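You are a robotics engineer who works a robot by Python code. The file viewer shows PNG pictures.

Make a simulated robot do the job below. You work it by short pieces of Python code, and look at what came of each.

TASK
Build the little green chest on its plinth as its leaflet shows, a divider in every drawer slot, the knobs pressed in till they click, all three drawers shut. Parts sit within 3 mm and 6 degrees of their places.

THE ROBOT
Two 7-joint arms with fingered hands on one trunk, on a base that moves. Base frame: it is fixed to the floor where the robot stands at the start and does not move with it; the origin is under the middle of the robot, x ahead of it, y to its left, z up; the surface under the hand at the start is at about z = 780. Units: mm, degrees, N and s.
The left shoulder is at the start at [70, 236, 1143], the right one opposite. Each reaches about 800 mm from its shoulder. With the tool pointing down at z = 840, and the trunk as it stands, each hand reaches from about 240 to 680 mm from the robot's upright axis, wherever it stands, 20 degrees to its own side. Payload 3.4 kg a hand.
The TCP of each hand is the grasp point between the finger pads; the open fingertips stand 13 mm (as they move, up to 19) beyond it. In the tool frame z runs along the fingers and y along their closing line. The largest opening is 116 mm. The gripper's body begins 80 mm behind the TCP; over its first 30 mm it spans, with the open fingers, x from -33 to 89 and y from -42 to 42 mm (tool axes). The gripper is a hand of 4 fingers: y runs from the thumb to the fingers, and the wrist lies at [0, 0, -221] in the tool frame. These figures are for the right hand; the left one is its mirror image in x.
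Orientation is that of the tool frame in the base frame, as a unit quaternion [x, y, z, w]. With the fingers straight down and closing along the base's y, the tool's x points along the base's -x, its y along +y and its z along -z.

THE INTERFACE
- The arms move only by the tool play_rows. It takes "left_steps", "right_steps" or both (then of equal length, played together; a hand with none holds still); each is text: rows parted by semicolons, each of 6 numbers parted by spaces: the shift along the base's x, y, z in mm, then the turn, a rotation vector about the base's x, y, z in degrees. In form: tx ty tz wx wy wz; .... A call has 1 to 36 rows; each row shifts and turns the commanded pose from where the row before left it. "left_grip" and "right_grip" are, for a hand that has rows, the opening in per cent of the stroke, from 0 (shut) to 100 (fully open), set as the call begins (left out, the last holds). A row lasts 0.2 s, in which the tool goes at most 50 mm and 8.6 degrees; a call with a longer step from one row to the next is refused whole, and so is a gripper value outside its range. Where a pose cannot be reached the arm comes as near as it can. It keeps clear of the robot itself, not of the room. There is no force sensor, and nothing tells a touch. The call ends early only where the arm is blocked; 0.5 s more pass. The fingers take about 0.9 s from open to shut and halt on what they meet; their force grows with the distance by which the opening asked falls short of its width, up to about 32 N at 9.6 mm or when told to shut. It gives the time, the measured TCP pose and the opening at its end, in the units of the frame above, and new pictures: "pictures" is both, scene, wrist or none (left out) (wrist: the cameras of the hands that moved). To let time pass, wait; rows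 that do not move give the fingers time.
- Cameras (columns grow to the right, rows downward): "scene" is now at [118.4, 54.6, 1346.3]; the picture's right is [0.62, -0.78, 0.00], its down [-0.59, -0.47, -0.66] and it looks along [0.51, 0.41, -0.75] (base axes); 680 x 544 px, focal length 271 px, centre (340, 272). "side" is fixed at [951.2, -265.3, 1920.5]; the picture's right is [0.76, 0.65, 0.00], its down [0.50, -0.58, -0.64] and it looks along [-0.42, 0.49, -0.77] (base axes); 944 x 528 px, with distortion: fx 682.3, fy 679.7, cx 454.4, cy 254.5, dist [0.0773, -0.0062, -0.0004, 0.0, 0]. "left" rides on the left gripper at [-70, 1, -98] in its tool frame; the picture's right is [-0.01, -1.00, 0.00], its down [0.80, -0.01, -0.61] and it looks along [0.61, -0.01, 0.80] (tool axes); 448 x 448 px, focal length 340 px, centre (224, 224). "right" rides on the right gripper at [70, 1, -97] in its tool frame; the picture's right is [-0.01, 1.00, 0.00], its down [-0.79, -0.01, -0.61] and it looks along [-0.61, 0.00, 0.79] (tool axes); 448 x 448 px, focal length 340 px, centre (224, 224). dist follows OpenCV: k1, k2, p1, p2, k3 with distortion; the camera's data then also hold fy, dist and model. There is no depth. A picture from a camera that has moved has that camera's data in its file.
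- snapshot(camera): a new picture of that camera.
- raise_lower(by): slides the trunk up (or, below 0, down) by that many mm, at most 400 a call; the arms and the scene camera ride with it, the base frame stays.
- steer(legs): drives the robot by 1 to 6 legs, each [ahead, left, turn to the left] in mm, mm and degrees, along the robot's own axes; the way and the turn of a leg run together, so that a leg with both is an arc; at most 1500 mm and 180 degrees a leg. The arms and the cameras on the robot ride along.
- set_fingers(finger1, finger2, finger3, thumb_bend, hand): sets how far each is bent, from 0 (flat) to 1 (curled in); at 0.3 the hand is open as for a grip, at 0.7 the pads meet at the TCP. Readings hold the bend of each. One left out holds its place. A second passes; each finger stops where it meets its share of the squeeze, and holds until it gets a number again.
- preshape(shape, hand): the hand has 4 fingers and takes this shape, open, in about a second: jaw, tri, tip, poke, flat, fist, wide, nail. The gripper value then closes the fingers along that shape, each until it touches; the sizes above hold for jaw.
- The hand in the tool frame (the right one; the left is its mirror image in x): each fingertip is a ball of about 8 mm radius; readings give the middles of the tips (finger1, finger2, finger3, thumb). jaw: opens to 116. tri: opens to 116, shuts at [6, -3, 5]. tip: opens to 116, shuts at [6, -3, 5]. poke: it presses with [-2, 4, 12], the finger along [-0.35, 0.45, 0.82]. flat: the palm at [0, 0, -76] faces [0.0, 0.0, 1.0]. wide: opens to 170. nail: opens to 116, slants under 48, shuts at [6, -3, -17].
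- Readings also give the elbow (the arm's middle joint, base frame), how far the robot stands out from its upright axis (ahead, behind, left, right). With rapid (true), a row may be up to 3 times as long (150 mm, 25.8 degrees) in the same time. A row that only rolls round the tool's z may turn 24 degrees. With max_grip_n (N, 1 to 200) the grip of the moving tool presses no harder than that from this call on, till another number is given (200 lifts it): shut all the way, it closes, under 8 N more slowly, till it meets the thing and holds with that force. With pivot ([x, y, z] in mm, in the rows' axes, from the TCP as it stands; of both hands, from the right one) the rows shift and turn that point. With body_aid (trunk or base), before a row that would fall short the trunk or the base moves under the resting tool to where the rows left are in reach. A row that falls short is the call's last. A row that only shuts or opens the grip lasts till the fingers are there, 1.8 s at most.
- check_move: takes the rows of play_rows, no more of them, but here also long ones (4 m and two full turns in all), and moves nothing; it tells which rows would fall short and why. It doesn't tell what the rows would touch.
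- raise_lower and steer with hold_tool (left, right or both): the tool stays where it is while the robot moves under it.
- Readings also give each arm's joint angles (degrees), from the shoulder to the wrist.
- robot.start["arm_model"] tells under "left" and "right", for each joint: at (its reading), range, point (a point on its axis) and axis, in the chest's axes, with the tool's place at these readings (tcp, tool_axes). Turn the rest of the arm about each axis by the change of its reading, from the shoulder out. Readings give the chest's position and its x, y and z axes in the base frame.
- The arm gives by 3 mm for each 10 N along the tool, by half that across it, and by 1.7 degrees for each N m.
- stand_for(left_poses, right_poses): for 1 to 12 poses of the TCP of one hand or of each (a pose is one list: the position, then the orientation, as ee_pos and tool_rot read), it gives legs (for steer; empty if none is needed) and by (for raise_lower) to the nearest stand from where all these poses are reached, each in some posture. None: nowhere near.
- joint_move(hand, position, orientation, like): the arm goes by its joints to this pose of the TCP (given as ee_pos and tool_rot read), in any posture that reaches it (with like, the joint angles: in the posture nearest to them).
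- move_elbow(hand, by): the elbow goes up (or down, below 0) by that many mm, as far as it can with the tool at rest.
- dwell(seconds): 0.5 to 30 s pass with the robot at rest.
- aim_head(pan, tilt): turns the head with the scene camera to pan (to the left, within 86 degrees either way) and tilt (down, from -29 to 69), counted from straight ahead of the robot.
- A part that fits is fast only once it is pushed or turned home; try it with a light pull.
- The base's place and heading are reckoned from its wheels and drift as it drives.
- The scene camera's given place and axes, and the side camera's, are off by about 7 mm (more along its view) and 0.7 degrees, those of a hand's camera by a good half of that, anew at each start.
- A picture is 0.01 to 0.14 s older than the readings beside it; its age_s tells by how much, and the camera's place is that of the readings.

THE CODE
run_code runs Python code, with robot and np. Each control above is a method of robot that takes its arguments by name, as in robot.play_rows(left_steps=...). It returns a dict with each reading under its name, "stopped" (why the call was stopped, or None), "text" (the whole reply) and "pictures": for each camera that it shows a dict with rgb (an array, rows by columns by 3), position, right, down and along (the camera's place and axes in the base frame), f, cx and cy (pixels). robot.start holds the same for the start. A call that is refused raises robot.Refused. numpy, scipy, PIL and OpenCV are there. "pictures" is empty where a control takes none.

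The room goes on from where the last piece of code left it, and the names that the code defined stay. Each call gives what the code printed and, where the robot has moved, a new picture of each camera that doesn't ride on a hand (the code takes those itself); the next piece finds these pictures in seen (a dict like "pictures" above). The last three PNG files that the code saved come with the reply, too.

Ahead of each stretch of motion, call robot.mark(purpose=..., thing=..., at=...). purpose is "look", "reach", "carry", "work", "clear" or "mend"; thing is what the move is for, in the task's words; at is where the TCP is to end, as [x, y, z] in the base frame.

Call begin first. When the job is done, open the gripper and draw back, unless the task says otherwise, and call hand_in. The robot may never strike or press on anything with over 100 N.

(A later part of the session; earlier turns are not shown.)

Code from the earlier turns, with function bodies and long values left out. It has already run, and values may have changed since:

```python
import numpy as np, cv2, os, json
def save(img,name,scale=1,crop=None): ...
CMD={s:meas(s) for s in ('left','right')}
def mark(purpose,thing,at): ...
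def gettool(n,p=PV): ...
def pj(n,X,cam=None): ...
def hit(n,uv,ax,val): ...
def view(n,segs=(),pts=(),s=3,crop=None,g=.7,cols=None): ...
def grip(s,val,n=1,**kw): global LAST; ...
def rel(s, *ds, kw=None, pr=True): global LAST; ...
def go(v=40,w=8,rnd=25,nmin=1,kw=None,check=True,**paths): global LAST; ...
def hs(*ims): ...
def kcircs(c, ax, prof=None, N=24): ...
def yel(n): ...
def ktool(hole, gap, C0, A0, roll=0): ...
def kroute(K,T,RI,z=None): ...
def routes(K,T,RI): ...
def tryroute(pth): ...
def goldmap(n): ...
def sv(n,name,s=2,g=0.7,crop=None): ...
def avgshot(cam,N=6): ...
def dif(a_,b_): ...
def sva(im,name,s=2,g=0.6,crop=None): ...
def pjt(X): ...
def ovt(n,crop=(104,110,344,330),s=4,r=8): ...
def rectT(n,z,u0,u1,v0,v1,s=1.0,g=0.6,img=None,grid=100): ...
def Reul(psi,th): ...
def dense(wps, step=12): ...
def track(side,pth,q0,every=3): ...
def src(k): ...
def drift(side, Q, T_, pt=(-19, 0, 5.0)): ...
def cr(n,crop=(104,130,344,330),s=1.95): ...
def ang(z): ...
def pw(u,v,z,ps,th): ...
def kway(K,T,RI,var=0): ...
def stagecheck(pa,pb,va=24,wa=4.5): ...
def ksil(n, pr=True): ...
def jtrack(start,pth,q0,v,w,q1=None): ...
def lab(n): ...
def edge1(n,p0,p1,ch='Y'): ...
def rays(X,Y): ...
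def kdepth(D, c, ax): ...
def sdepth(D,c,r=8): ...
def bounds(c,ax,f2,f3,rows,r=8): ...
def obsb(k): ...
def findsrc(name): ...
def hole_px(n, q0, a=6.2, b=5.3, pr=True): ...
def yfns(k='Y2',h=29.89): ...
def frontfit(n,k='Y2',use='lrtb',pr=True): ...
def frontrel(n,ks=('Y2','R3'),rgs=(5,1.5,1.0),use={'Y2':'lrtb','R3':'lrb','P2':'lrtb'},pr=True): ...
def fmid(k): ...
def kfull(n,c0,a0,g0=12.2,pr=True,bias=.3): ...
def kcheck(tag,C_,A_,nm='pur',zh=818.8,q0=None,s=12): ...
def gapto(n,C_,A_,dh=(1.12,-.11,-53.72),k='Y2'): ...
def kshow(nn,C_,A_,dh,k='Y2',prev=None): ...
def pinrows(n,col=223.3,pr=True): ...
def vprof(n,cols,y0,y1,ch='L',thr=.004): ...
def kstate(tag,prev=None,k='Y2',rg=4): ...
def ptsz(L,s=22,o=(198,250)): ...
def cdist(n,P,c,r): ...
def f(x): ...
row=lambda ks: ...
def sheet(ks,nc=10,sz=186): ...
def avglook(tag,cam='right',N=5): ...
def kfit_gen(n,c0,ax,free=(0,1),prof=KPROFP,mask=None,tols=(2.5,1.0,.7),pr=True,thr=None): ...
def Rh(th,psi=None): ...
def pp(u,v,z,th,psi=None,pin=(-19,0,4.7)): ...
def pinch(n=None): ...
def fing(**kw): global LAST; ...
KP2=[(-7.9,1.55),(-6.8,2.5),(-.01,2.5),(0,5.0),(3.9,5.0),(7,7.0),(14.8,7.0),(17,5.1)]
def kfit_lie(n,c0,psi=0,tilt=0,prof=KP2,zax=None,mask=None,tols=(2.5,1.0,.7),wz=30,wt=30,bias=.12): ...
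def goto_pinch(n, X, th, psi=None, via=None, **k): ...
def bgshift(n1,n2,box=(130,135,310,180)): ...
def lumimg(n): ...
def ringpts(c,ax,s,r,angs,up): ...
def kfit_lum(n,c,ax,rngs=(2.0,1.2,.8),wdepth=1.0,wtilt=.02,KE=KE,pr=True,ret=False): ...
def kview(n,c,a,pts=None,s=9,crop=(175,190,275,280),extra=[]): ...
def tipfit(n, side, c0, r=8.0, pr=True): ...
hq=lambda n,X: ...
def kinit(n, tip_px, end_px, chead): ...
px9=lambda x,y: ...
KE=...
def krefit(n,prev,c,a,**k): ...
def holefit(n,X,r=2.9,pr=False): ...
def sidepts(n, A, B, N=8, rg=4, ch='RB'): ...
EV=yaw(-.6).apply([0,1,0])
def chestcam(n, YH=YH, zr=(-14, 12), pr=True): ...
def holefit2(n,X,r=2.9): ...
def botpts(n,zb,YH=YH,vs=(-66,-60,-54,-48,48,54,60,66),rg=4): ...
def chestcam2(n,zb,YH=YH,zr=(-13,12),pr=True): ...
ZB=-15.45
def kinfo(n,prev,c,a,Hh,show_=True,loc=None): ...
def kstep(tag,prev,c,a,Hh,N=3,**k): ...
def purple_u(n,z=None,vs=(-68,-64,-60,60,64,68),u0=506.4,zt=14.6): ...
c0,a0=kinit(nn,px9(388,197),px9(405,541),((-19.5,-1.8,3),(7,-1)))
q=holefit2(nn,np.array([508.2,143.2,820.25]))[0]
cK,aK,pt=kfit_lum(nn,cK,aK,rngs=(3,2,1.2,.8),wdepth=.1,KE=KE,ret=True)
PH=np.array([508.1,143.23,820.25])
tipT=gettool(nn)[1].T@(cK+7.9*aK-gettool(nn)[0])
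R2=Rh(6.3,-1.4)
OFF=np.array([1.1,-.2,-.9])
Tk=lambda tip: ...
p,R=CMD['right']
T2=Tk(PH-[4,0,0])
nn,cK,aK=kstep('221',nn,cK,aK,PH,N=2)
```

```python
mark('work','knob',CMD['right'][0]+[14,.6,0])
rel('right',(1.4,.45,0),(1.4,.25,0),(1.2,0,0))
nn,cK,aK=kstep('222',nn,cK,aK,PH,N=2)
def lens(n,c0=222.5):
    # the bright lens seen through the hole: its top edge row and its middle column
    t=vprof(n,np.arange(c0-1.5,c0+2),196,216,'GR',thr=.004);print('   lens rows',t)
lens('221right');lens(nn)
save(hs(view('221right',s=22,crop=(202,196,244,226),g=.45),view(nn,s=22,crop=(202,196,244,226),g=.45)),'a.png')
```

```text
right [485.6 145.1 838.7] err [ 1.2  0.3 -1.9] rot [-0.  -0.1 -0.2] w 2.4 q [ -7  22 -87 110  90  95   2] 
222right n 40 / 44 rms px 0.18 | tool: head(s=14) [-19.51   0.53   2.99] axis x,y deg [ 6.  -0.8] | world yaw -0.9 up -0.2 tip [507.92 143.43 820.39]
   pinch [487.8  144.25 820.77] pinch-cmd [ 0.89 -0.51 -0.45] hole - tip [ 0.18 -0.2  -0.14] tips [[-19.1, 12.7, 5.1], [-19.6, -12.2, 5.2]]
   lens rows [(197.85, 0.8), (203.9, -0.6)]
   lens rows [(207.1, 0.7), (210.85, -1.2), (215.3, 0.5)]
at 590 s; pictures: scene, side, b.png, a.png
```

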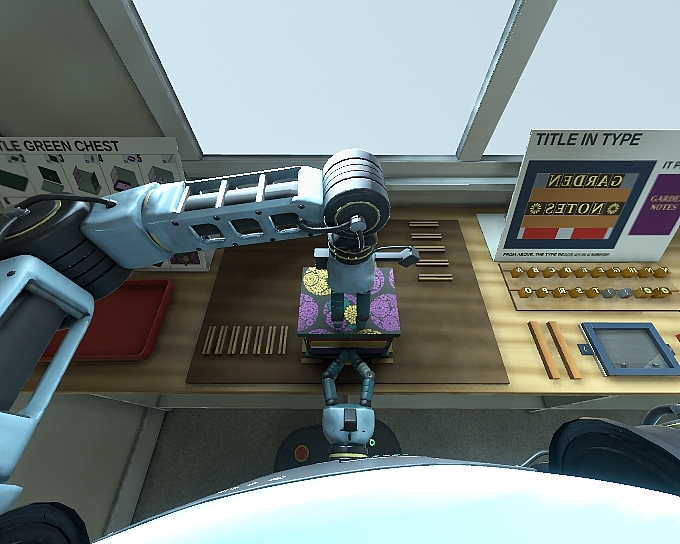

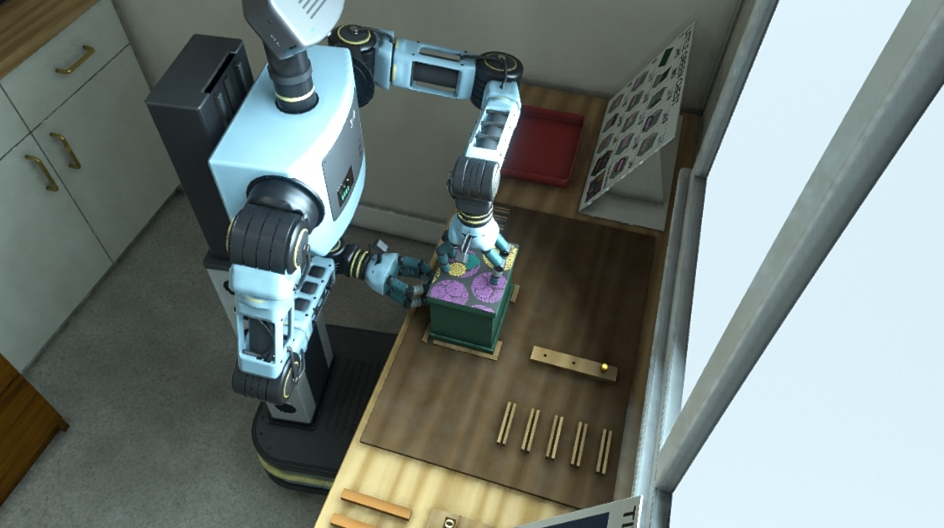

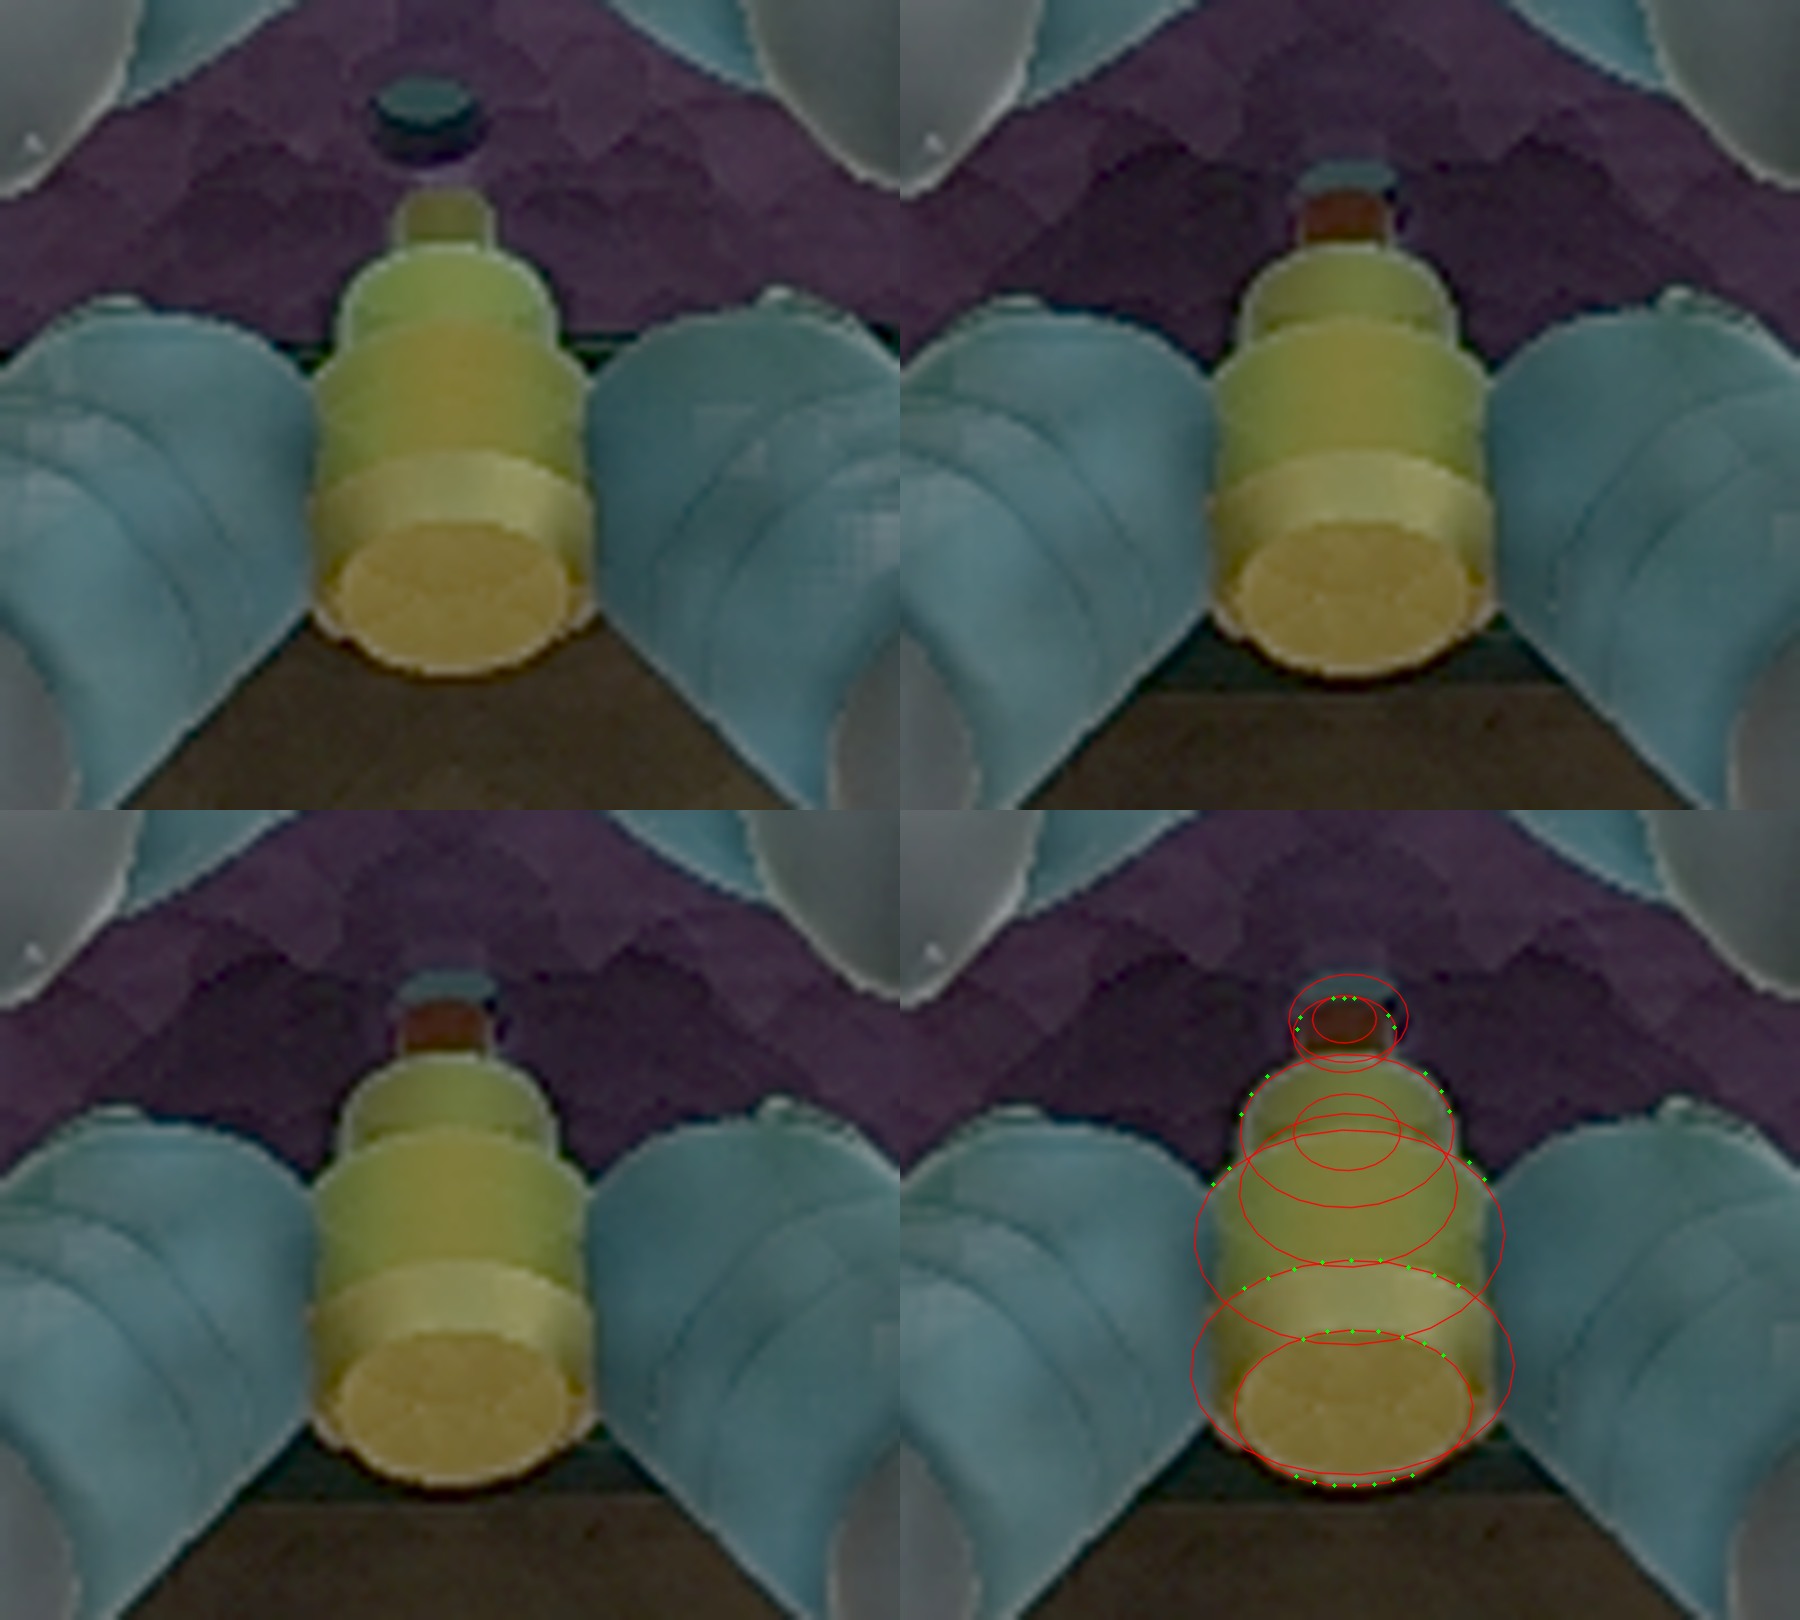

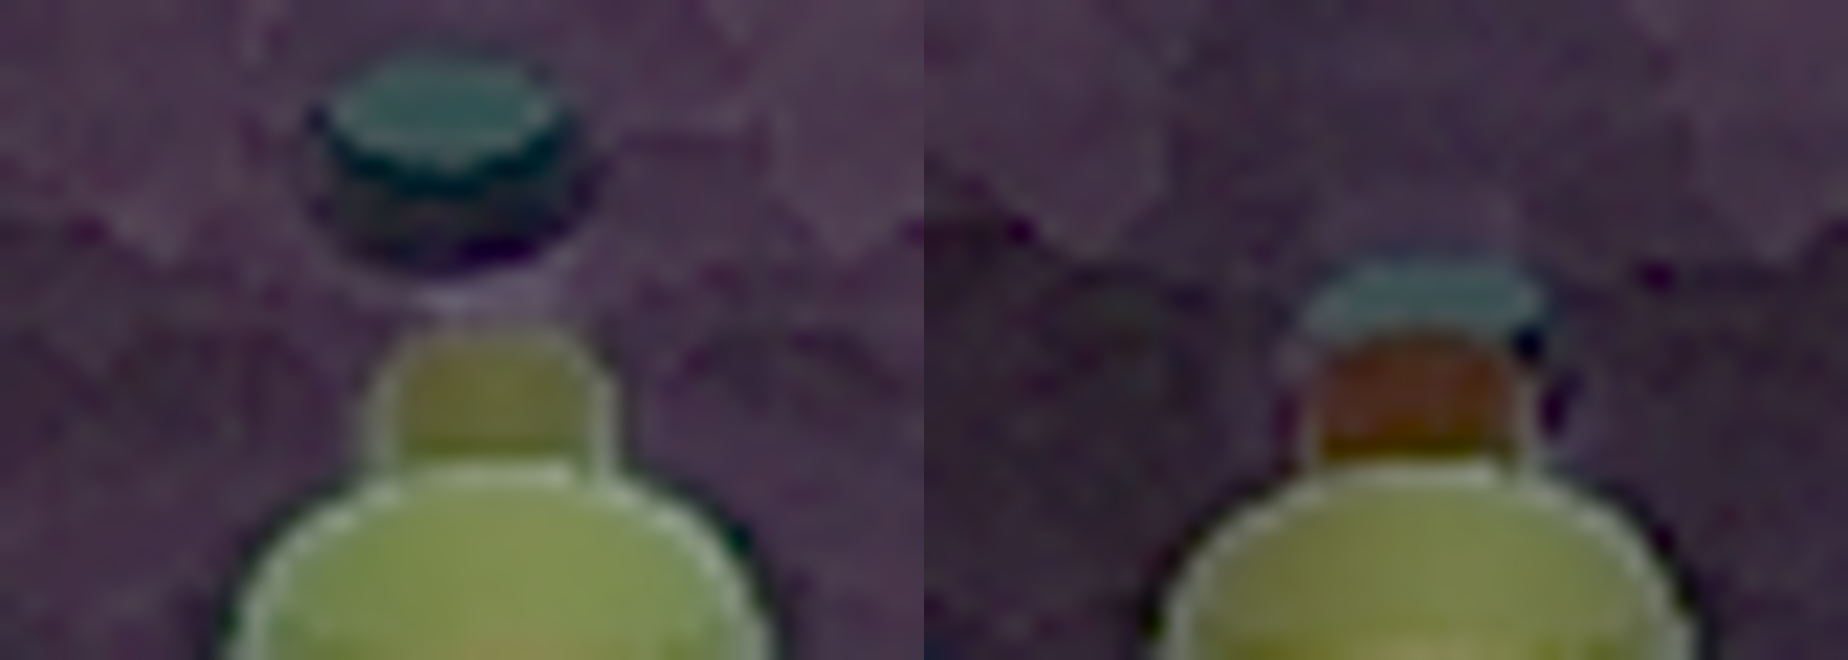

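```python
def purple_u2(n,u0=508.1,zt=14.6,vs=(58,61,64,-60,-63,-66)):
    out=[]
    for v_ in vs:
        X=np.array([u0,143.23,820.25+zt])+EV*v_;q=pj(n,X);g=vprof(n,np.arange(q[0]-1.5,q[0]+2),q[1]-5,q[1]+5,'L',thr=.01);g=[x for x in g if x[1]>0]
        out.append(hit(n,(q[0],max(g,key=lambda x:x[1])[0]),'z',X[2])[0]-EV[0]*v_ if g else np.nan)
    return np.round(out,2)
def purple_b(n,u0=508.1,zb=-15.45):
    out=[]
    for col in (160,166,282,288):
        q=pj(n,np.array([u0,143.23,820.25+zb]));g=vprof(n,np.arange(col-2,col+3),q[1]-5,q[1]+5,'RB',thr=.002)
        out.append(g)
    return out
rel('right',(.75,-.1,-.05),(.75,-.05,-.05))
nn,cK,aK=kstep('223',nn,cK,aK,PH,N=2);lens(nn)
for k in ('221right','222right',nn): print(k,purple_u2(k),'hole top row predicted',pj(k,PH+[0,0,2.9]).round(2))
save(hs(view('222right',s=22,crop=(202,196,244,226),g=.45),view(nn,s=22,crop=(202,196,244,226),g=.45)),'a.png')
```

```text
right [486.7 144.2 840.2] err [ 0.9 -0.5 -0.3] rot [-0.1 -0.1 -0.3] w 2.4 q [ -7  22 -86 110  90  95   2] 
223right n 39 / 44 rms px 0.16 | tool: head(s=14) [-19.4    0.54   2.82] axis x,y deg [ 5.8 -0.9] | world yaw -0.7 up -0.2 tip [509.38 143.23 820.01]
   pinch [489.41 143.98 820.29] pinch-cmd [ 1.   -0.62 -0.83] hole - tip [-1.28 -0.    0.24] tips [[-19.1, 12.7, 5.1], [-19.6, -12.2, 5.2]]
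   lens rows [(207.5, 0.8), (211.3, -1.2)]
221right [508.24 508.24 508.13 509.33 509.26 509.12] hole top row predicted [221.46 198.59]
222right [508.57 508.57 508.43 509.1  509.03 508.99] hole top row predicted [224.27 207.75]
223right [508.95 509.05 509.08 509.68 509.78 506.26] hole top row predicted [223.86 209.48]
at 592 s; pictures: scene, side, b.png, a.png
```

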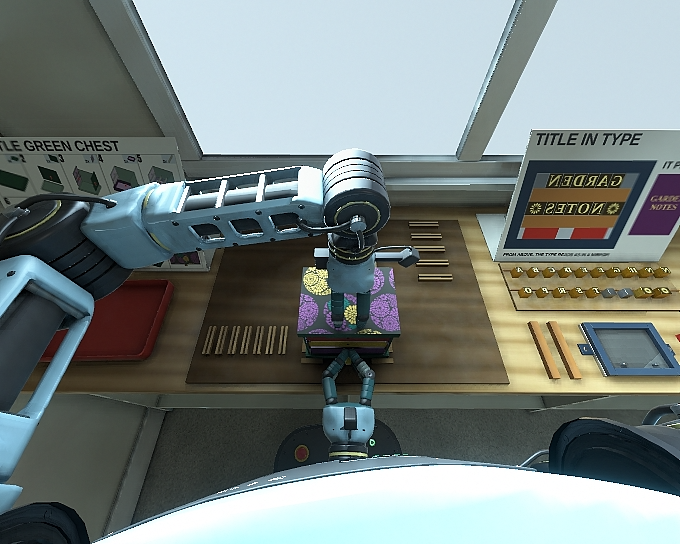

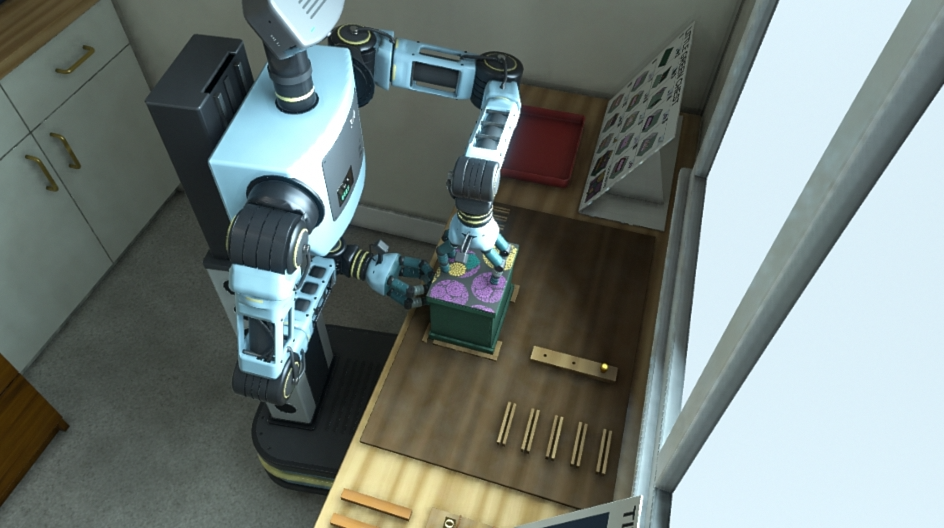

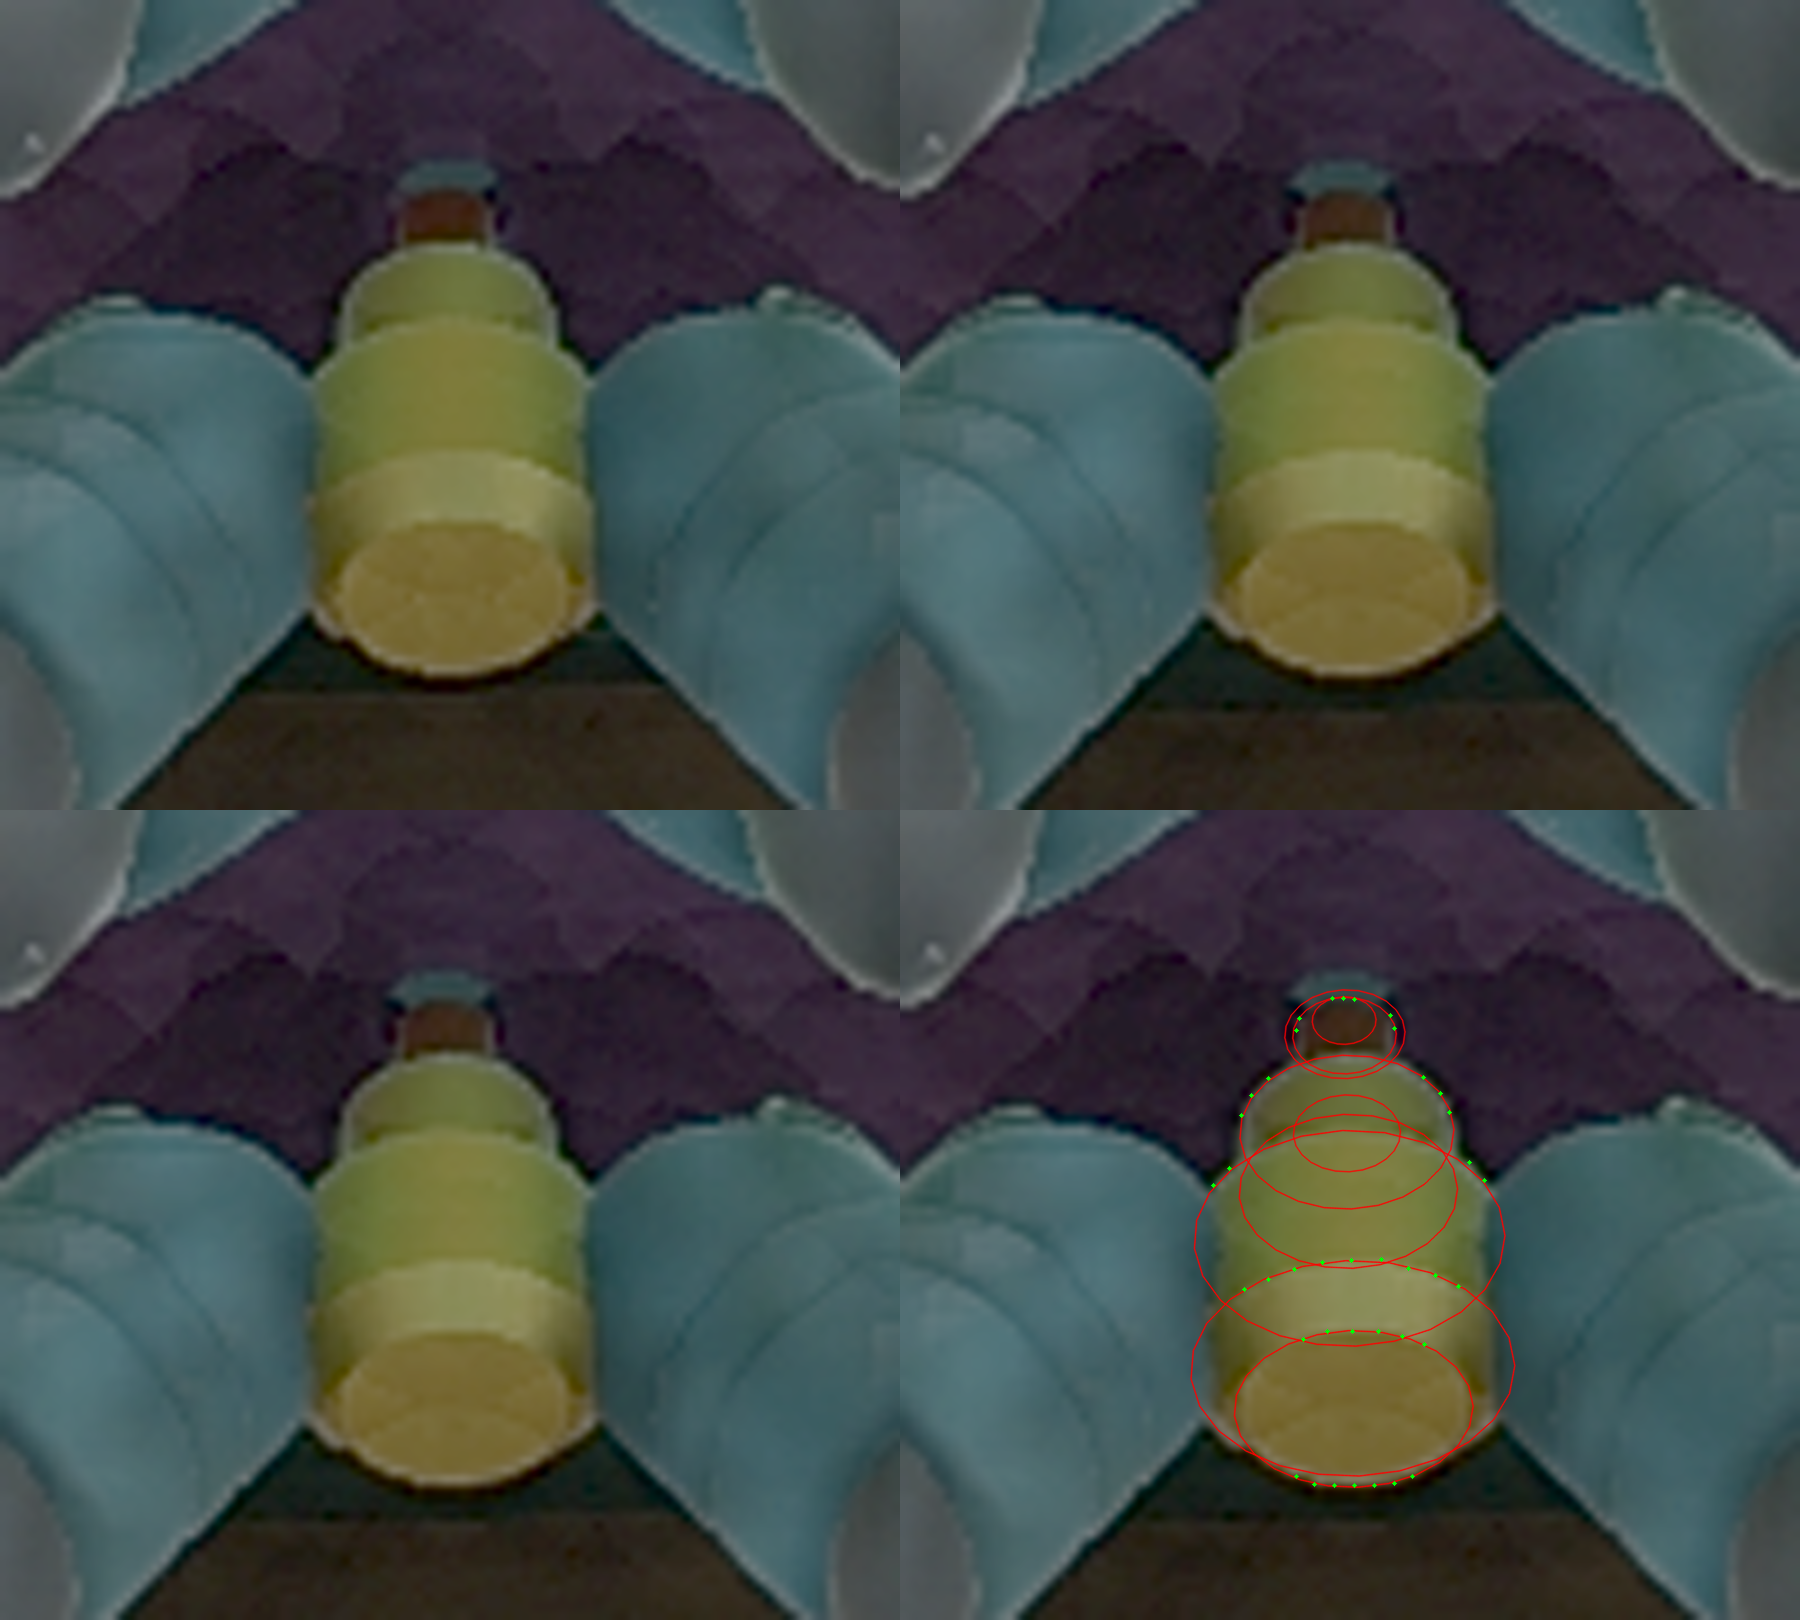

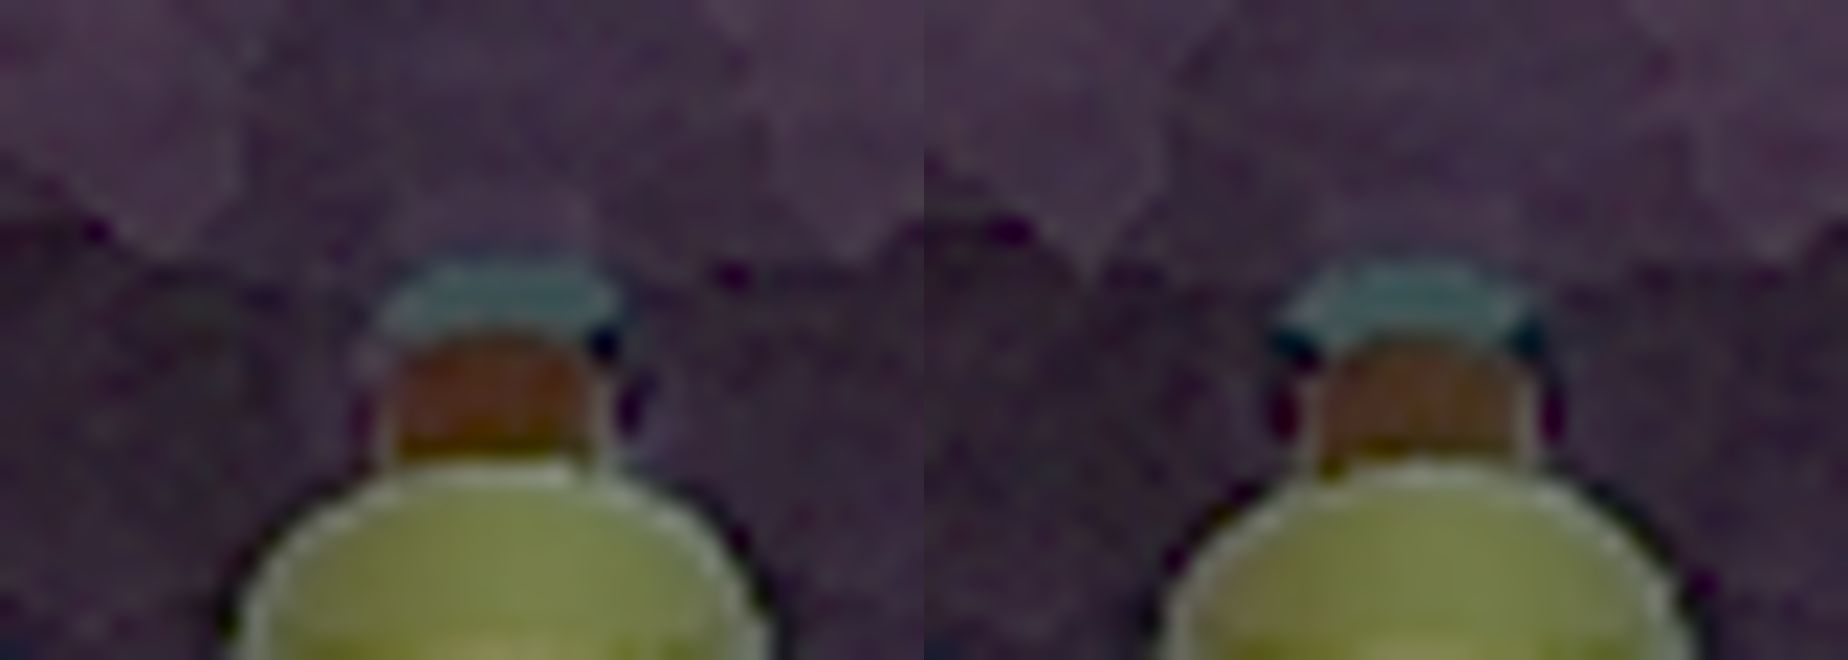

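```python
rel('right',(0,0,.65),(.5,0,0),(.5,0,0))
nn,cK,aK=kstep('224',nn,cK,aK,PH,N=2);lens(nn)
for k in ('223right',nn): print(k,purple_u2(k,u0=509),'hole top row predicted',pj(k,PH+[0,0,2.9]).round(2))
save(hs(view('223right',s=22,crop=(202,196,244,226),g=.45),view(nn,s=22,crop=(202,196,244,226),g=.45)),'a.png')
```

```text
right [487.2 144.1 840.7] err [ 0.4 -0.6 -0.5] rot [-0.1 -0.1 -0.3] w 2.2 q [ -7  22 -86 110  90  95   2] 
224right n 41 / 44 rms px 0.17 | tool: head(s=14) [-19.45   0.57   2.93] axis x,y deg [ 5.2 -1.1] | world yaw -0.6 up -0.9 tip [510.84 144.18 819.94]
   pinch [490.77 144.91 820.55] pinch-cmd [ 1.37  0.31 -1.22] hole - tip [-2.74 -0.95  0.31] tips [[-19.1, 12.7, 5.1], [-19.6, -12.2, 5.2]]
   lens rows [(207.55, 0.7), (211.5, -1.0)]
223right [509.1  509.03 509.06 509.7  509.69 506.37] hole top row predicted [223.86 209.48]
224right [511.13 510.73 510.66 510.6  508.52 507.71] hole top row predicted [226.06 211.97]
at 594 s; pictures: scene, side, b.png, a.png
```

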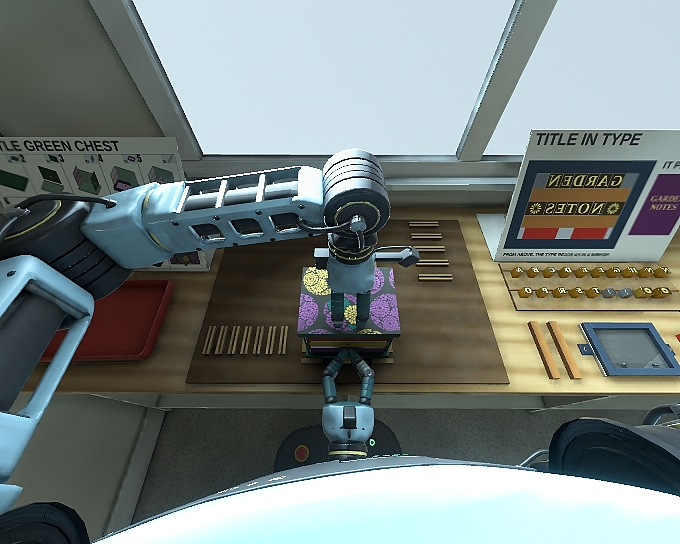

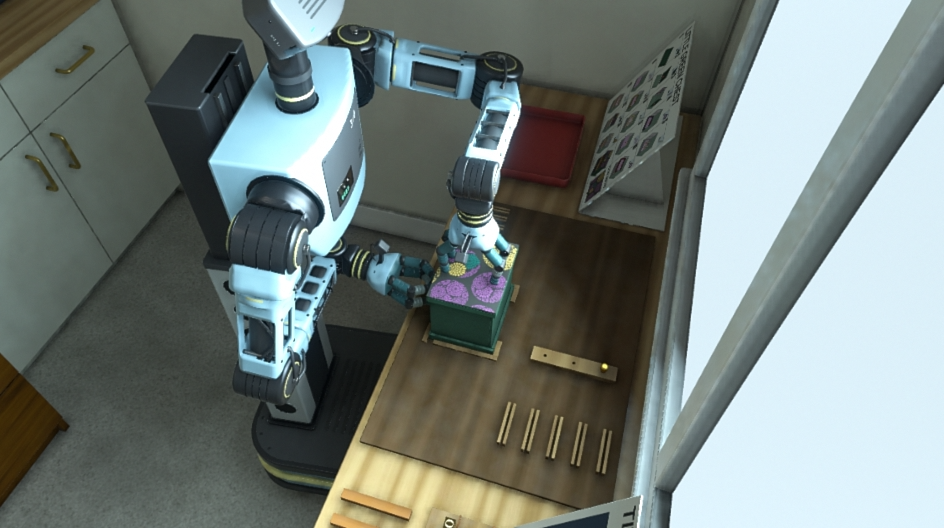

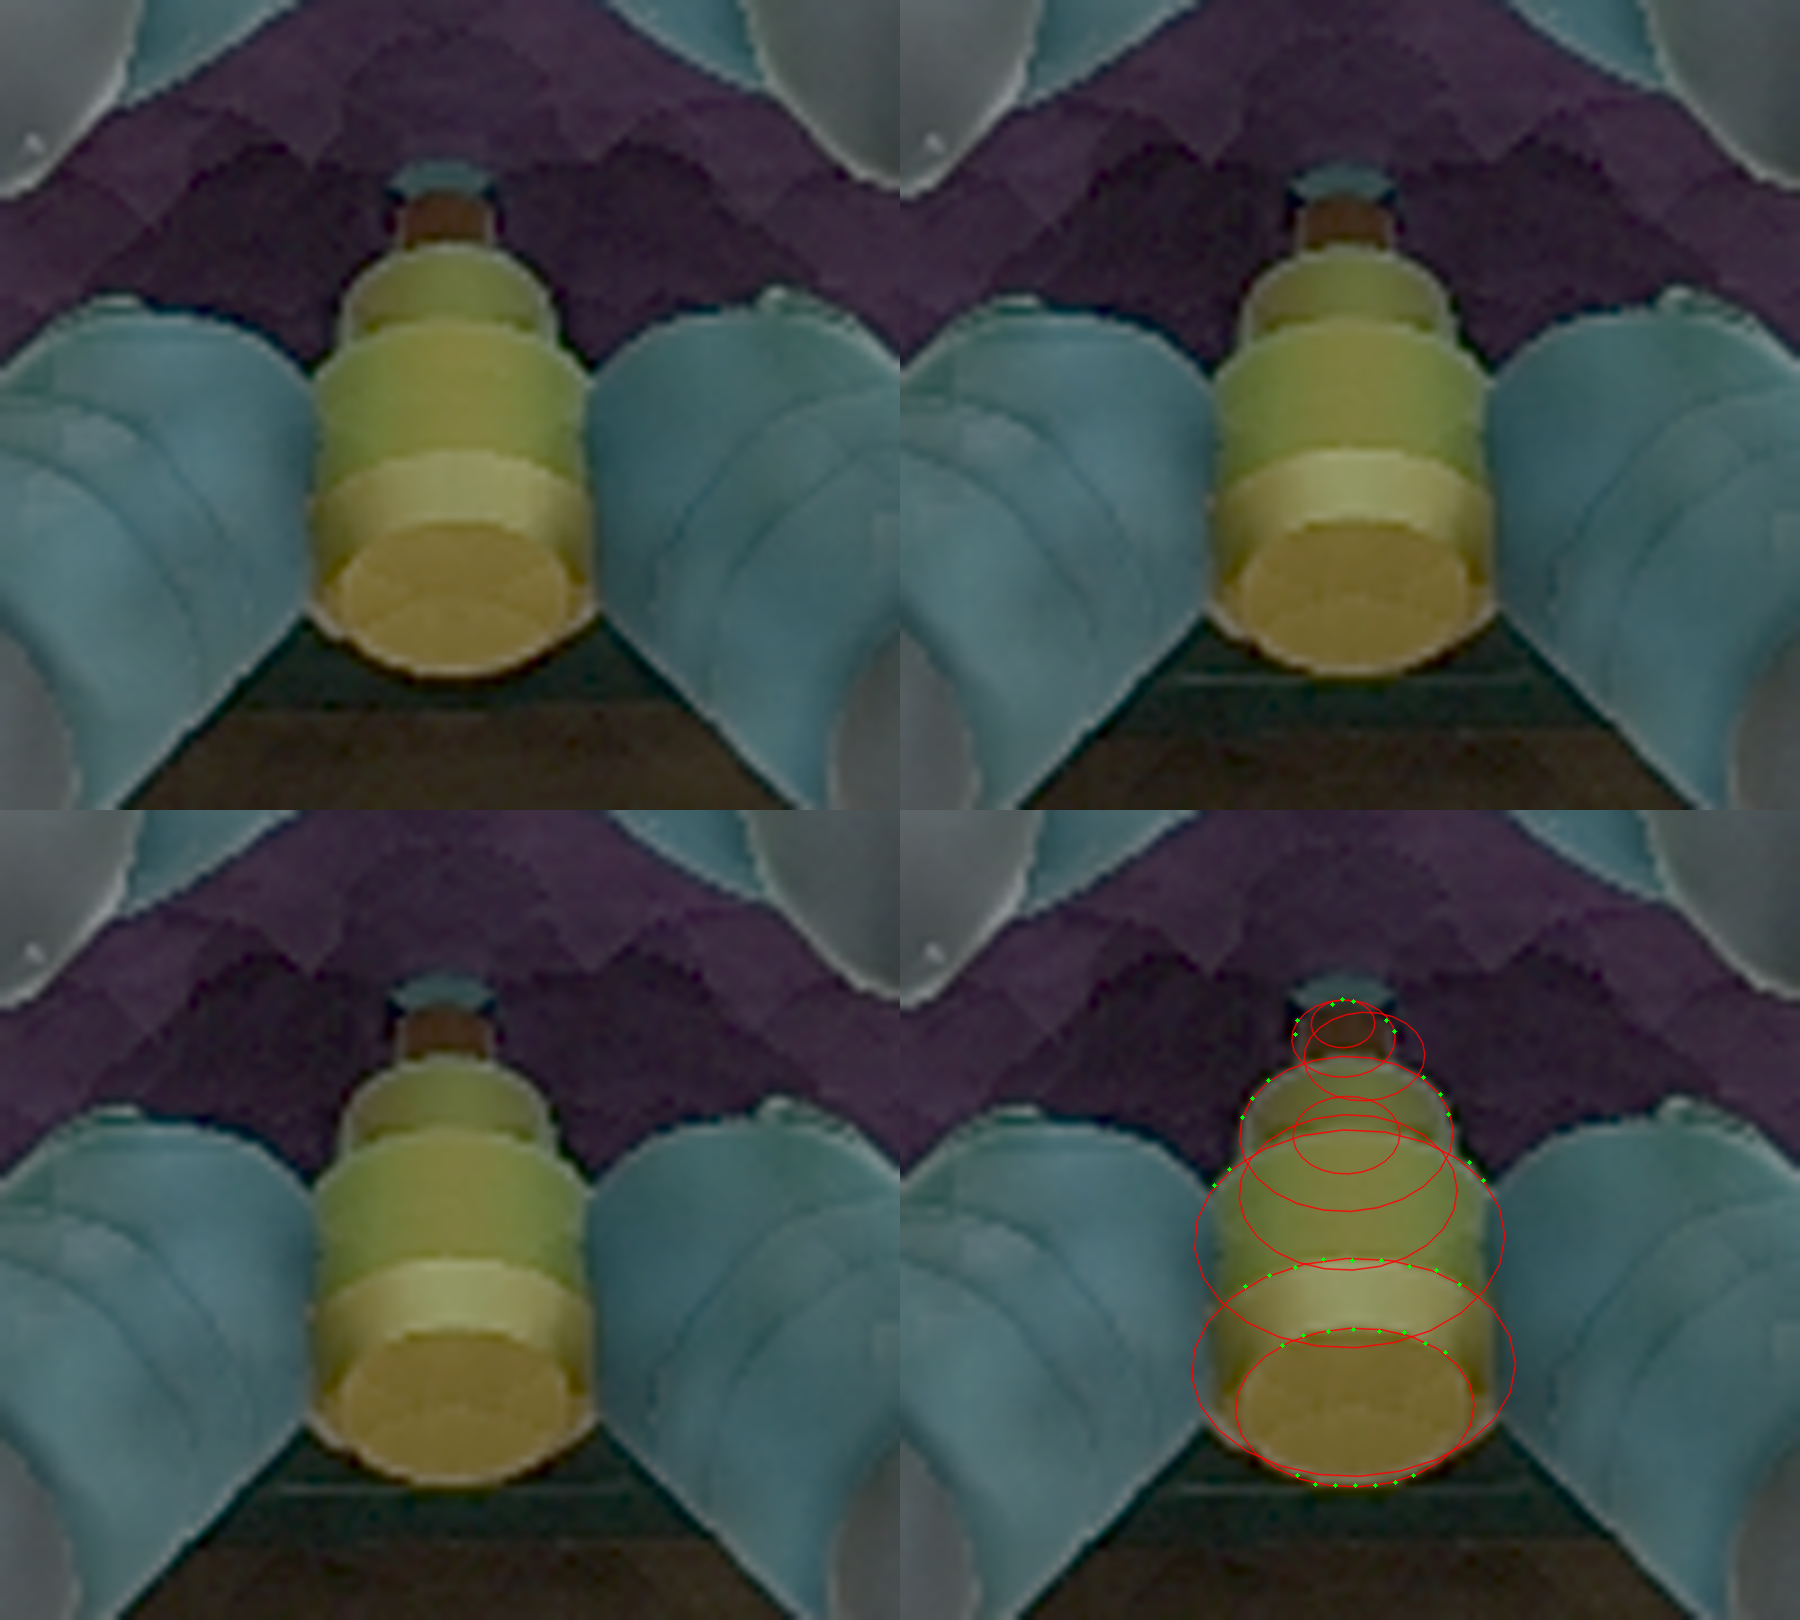

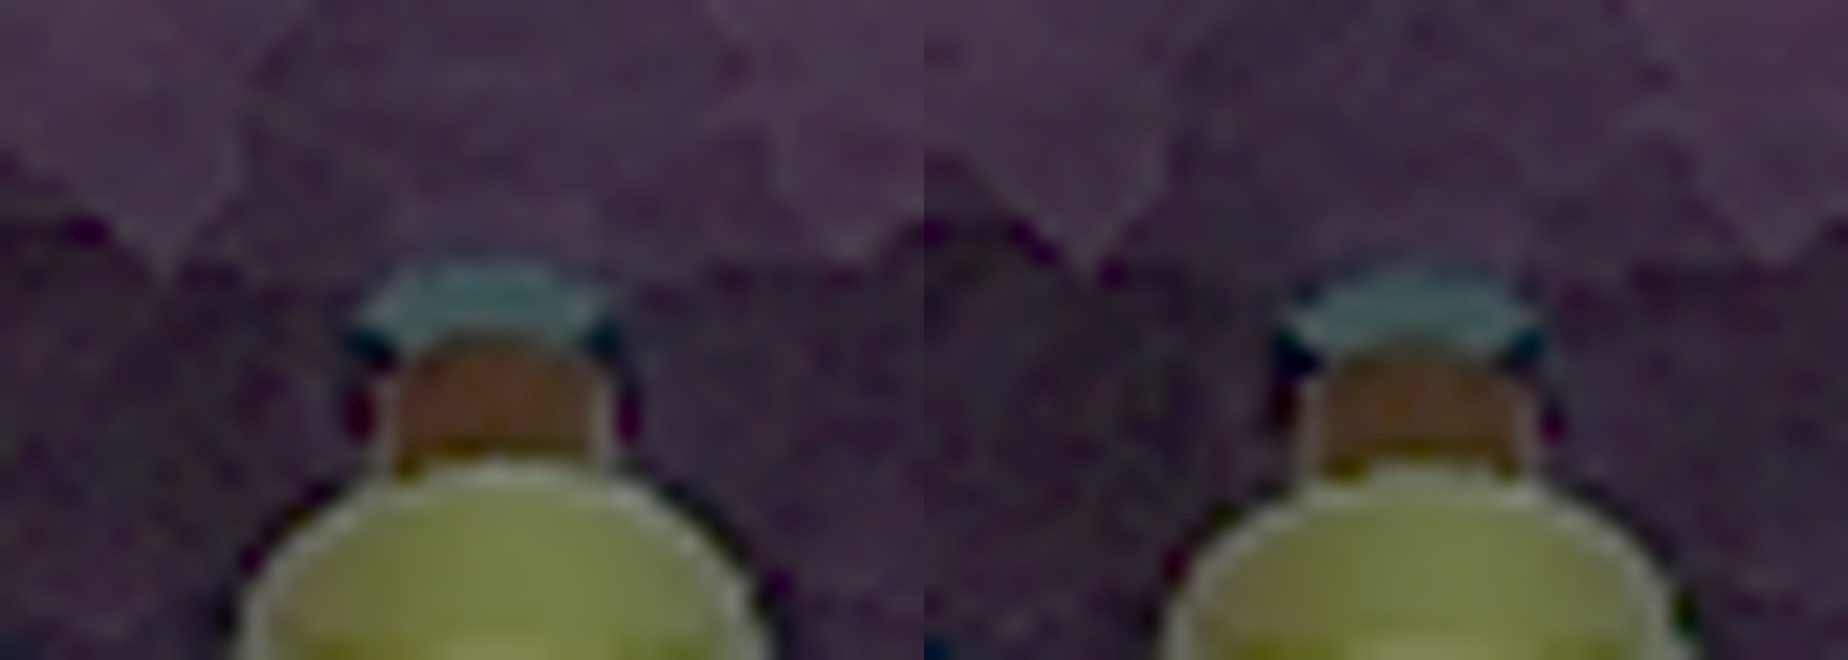

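```python
KE3=[(0,5,np.array([-60,-45,-30,-15,0,15,30,45,60.]),1),(14.8,7,np.arange(-50,51,10.),1),(17,5.1,np.arange(-48,49,12.),-1),(17,5.1,np.array([150,160,170,180,190,200,210.]),0),(14.8,7,np.array([-115,-130,115,130.]),0)]
ims=[];res={}
px6=lambda x,y:np.array([186+x/6-.5,185+y/6-.5])
st={'161':(222,229,218,406),'164':(227,231,223,407),'165':(222,229,219,407),'166':(222,235,218,407),'167':(222,238,216,408),'168':(226,245,218,430),'169':(222,253,218,442),'170':(228,252,220,455),'171':(225,256,220,448),'172':(220,252,220,442),'174':(222,243,217,436),'175':(218,228,219,450),'176':(215,262,216,432)}
for k,(a1_,b1_,a2_,b2_) in st.items():
    n_=k+'right'
    try: chestcam2(n_,ZB,pr=False)
    except Exception as e: print('loc',e)
    c0,a0=kinit(n_,px6(a1_,b1_),px6(a2_,b2_),((-21.5,0,1),(-5,0)))
    c_,a_,pt=kfit_lum(n_,c0,a0,rngs=(2,1.2,.8),ret=True,wdepth=.15,KE=KE3,wtilt=.01);res[k]=(c_,a_)
    print('      pinch',pinch(n_).round(2),vprof(n_,np.arange(221,226),214,232,'GR',thr=.003))
    ims.append(view(n_,kcircs(c_,a_,prof=KP2),s=5,crop=(192,205,256,290),g=.5))
ims.append(ims[0]*0)
save(np.vstack([hs(*ims[:5]),hs(*ims[5:10]),hs(*(ims[10:]+[ims[-1]]))]),'a.png')
```

```text
161right n 35 / 40 rms px 0.16 | tool: head(s=14) [-19.79  -0.54  -0.53] axis x,y deg [-5.3  0.6] | world yaw -1.2 up -0.9 tip [500.33 145.52 820.43]
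      pinch [483.59 145.38 821.95] [(215.45, -0.6), (218.8, -0.3), (222.6, 0.4), (225.5, 0.4)]
164right n 37 / 40 rms px 0.17 | tool: head(s=14) [-20.32  -0.51  -0.08] axis x,y deg [-5.2  0.6] | world yaw -1.1 up -0.8 tip [508.9  144.89 819.63]
      pinch [491.68 144.76 821.61] [(217.2, 0.9), (223.85, -1.0), (226.5, 0.6)]
165right n 38 / 40 rms px 0.23 | tool: head(s=14) [-20.17  -0.51  -0.33] axis x,y deg [-5.6  0.6] | world yaw -1.1 up -1.2 tip [509.59 144.37 821.31]
      pinch [492.62 144.23 823.32] [(220.55, 0.8), (224.4, -1.0), (226.7, 0.5)]
166right n 35 / 40 rms px 0.21 | tool: head(s=14) [-20.51  -0.49  -0.22] axis x,y deg [-5.8 -1.3] | world yaw 0.9 up -1.5 tip [511.18 144.06 820.33]
      pinch [494.08 143.19 822.78] [(221.6, 0.7), (225.95, -0.8), (228.75, -0.3)]
167right n 38 / 40 rms px 0.2 | tool: head(s=14) [-19.91  -0.52  -1.17] axis x,y deg [-5.4  0.8] | world yaw -1.3 up -1.1 tip [511.46 144.04 821.01]
      pinch [495.35 143.98 822.77] [(222.95, 0.6), (228.0, -0.6)]
168right n 36 / 40 rms px 0.21 | tool: head(s=14) [-20.68  -0.6   -2.19] axis x,y deg [-3.4  0.9] | world yaw -1.4 up 0.8 tip [512.61 144.1  820.48]
      pinch [497.46 143.98 822.37] [(225.6, 0.4), (229.95, -0.4)]
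169right n 37 / 40 rms px 0.16 | tool: head(s=14) [-21.59  -0.49  -2.44] axis x,y deg [-1.7  0.3] | world yaw -0.8 up 2.5 tip [513.02 144.09 820.33]
      pinch [498.07 143.87 822.49] [(231.25, 0.4)]
170right n 36 / 40 rms px 0.22 | tool: head(s=14) [-21.72  -0.53  -2.64] axis x,y deg [0.1 1.6] | world yaw -2.0 up 4.3 tip [513.05 144.11 820.18]
      pinch [498.34 144.29 821.78] [(231.3, 0.4)]
171right n 34 / 40 rms px 0.17 | tool: head(s=14) [-21.57  -0.49  -2.08] axis x,y deg [-3.2  0.3] | world yaw -0.8 up 1.3 tip [511.01 144.24 820.38]
      pinch [495.67 143.99 822.97] [(230.55, -0.4)]
172right n 34 / 40 rms px 0.25 | tool: head(s=14) [-21.77  -0.44  -1.97] axis x,y deg [-2.6  0.1] | world yaw -0.5 up 1.8 tip [508.57 144.   820.28]
      pinch [493.12 143.72 822.87] [(226.2, 0.4), (230.95, -0.6)]
174right n 38 / 40 rms px 0.21 | tool: head(s=14) [-21.77  -0.81  -1.2 ] axis x,y deg [-1.5  1.1] | world yaw -1.7 up 3.0 tip [507.89 144.98 820.29]
      pinch [491.69 144.75 822.37] [(223.85, 0.3), (228.7, -0.4), (230.4, -0.5)]
175right n 40 / 40 rms px 0.18 | tool: head(s=14) [-22.5   -0.79  -0.89] axis x,y deg [ 3.7 -0.4] | world yaw -0.0 up 8.1 tip [508.16 144.56 820.14]
      pinch [491.78 143.75 820.96] [(220.7, 0.7), (224.55, -0.4), (230.35, -0.3)]
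176right n 38 / 40 rms px 0.18 | tool: head(s=14) [-21.64  -0.71  -1.75] axis x,y deg [-5.4 -0.7] | world yaw 0.2 up -1.0 tip [507.53 144.48 820.59]
      pinch [491.86 143.63 824.1 ] [(226.35, 0.5), (229.8, -0.7)]
at 594 s; pictures: a.png
```

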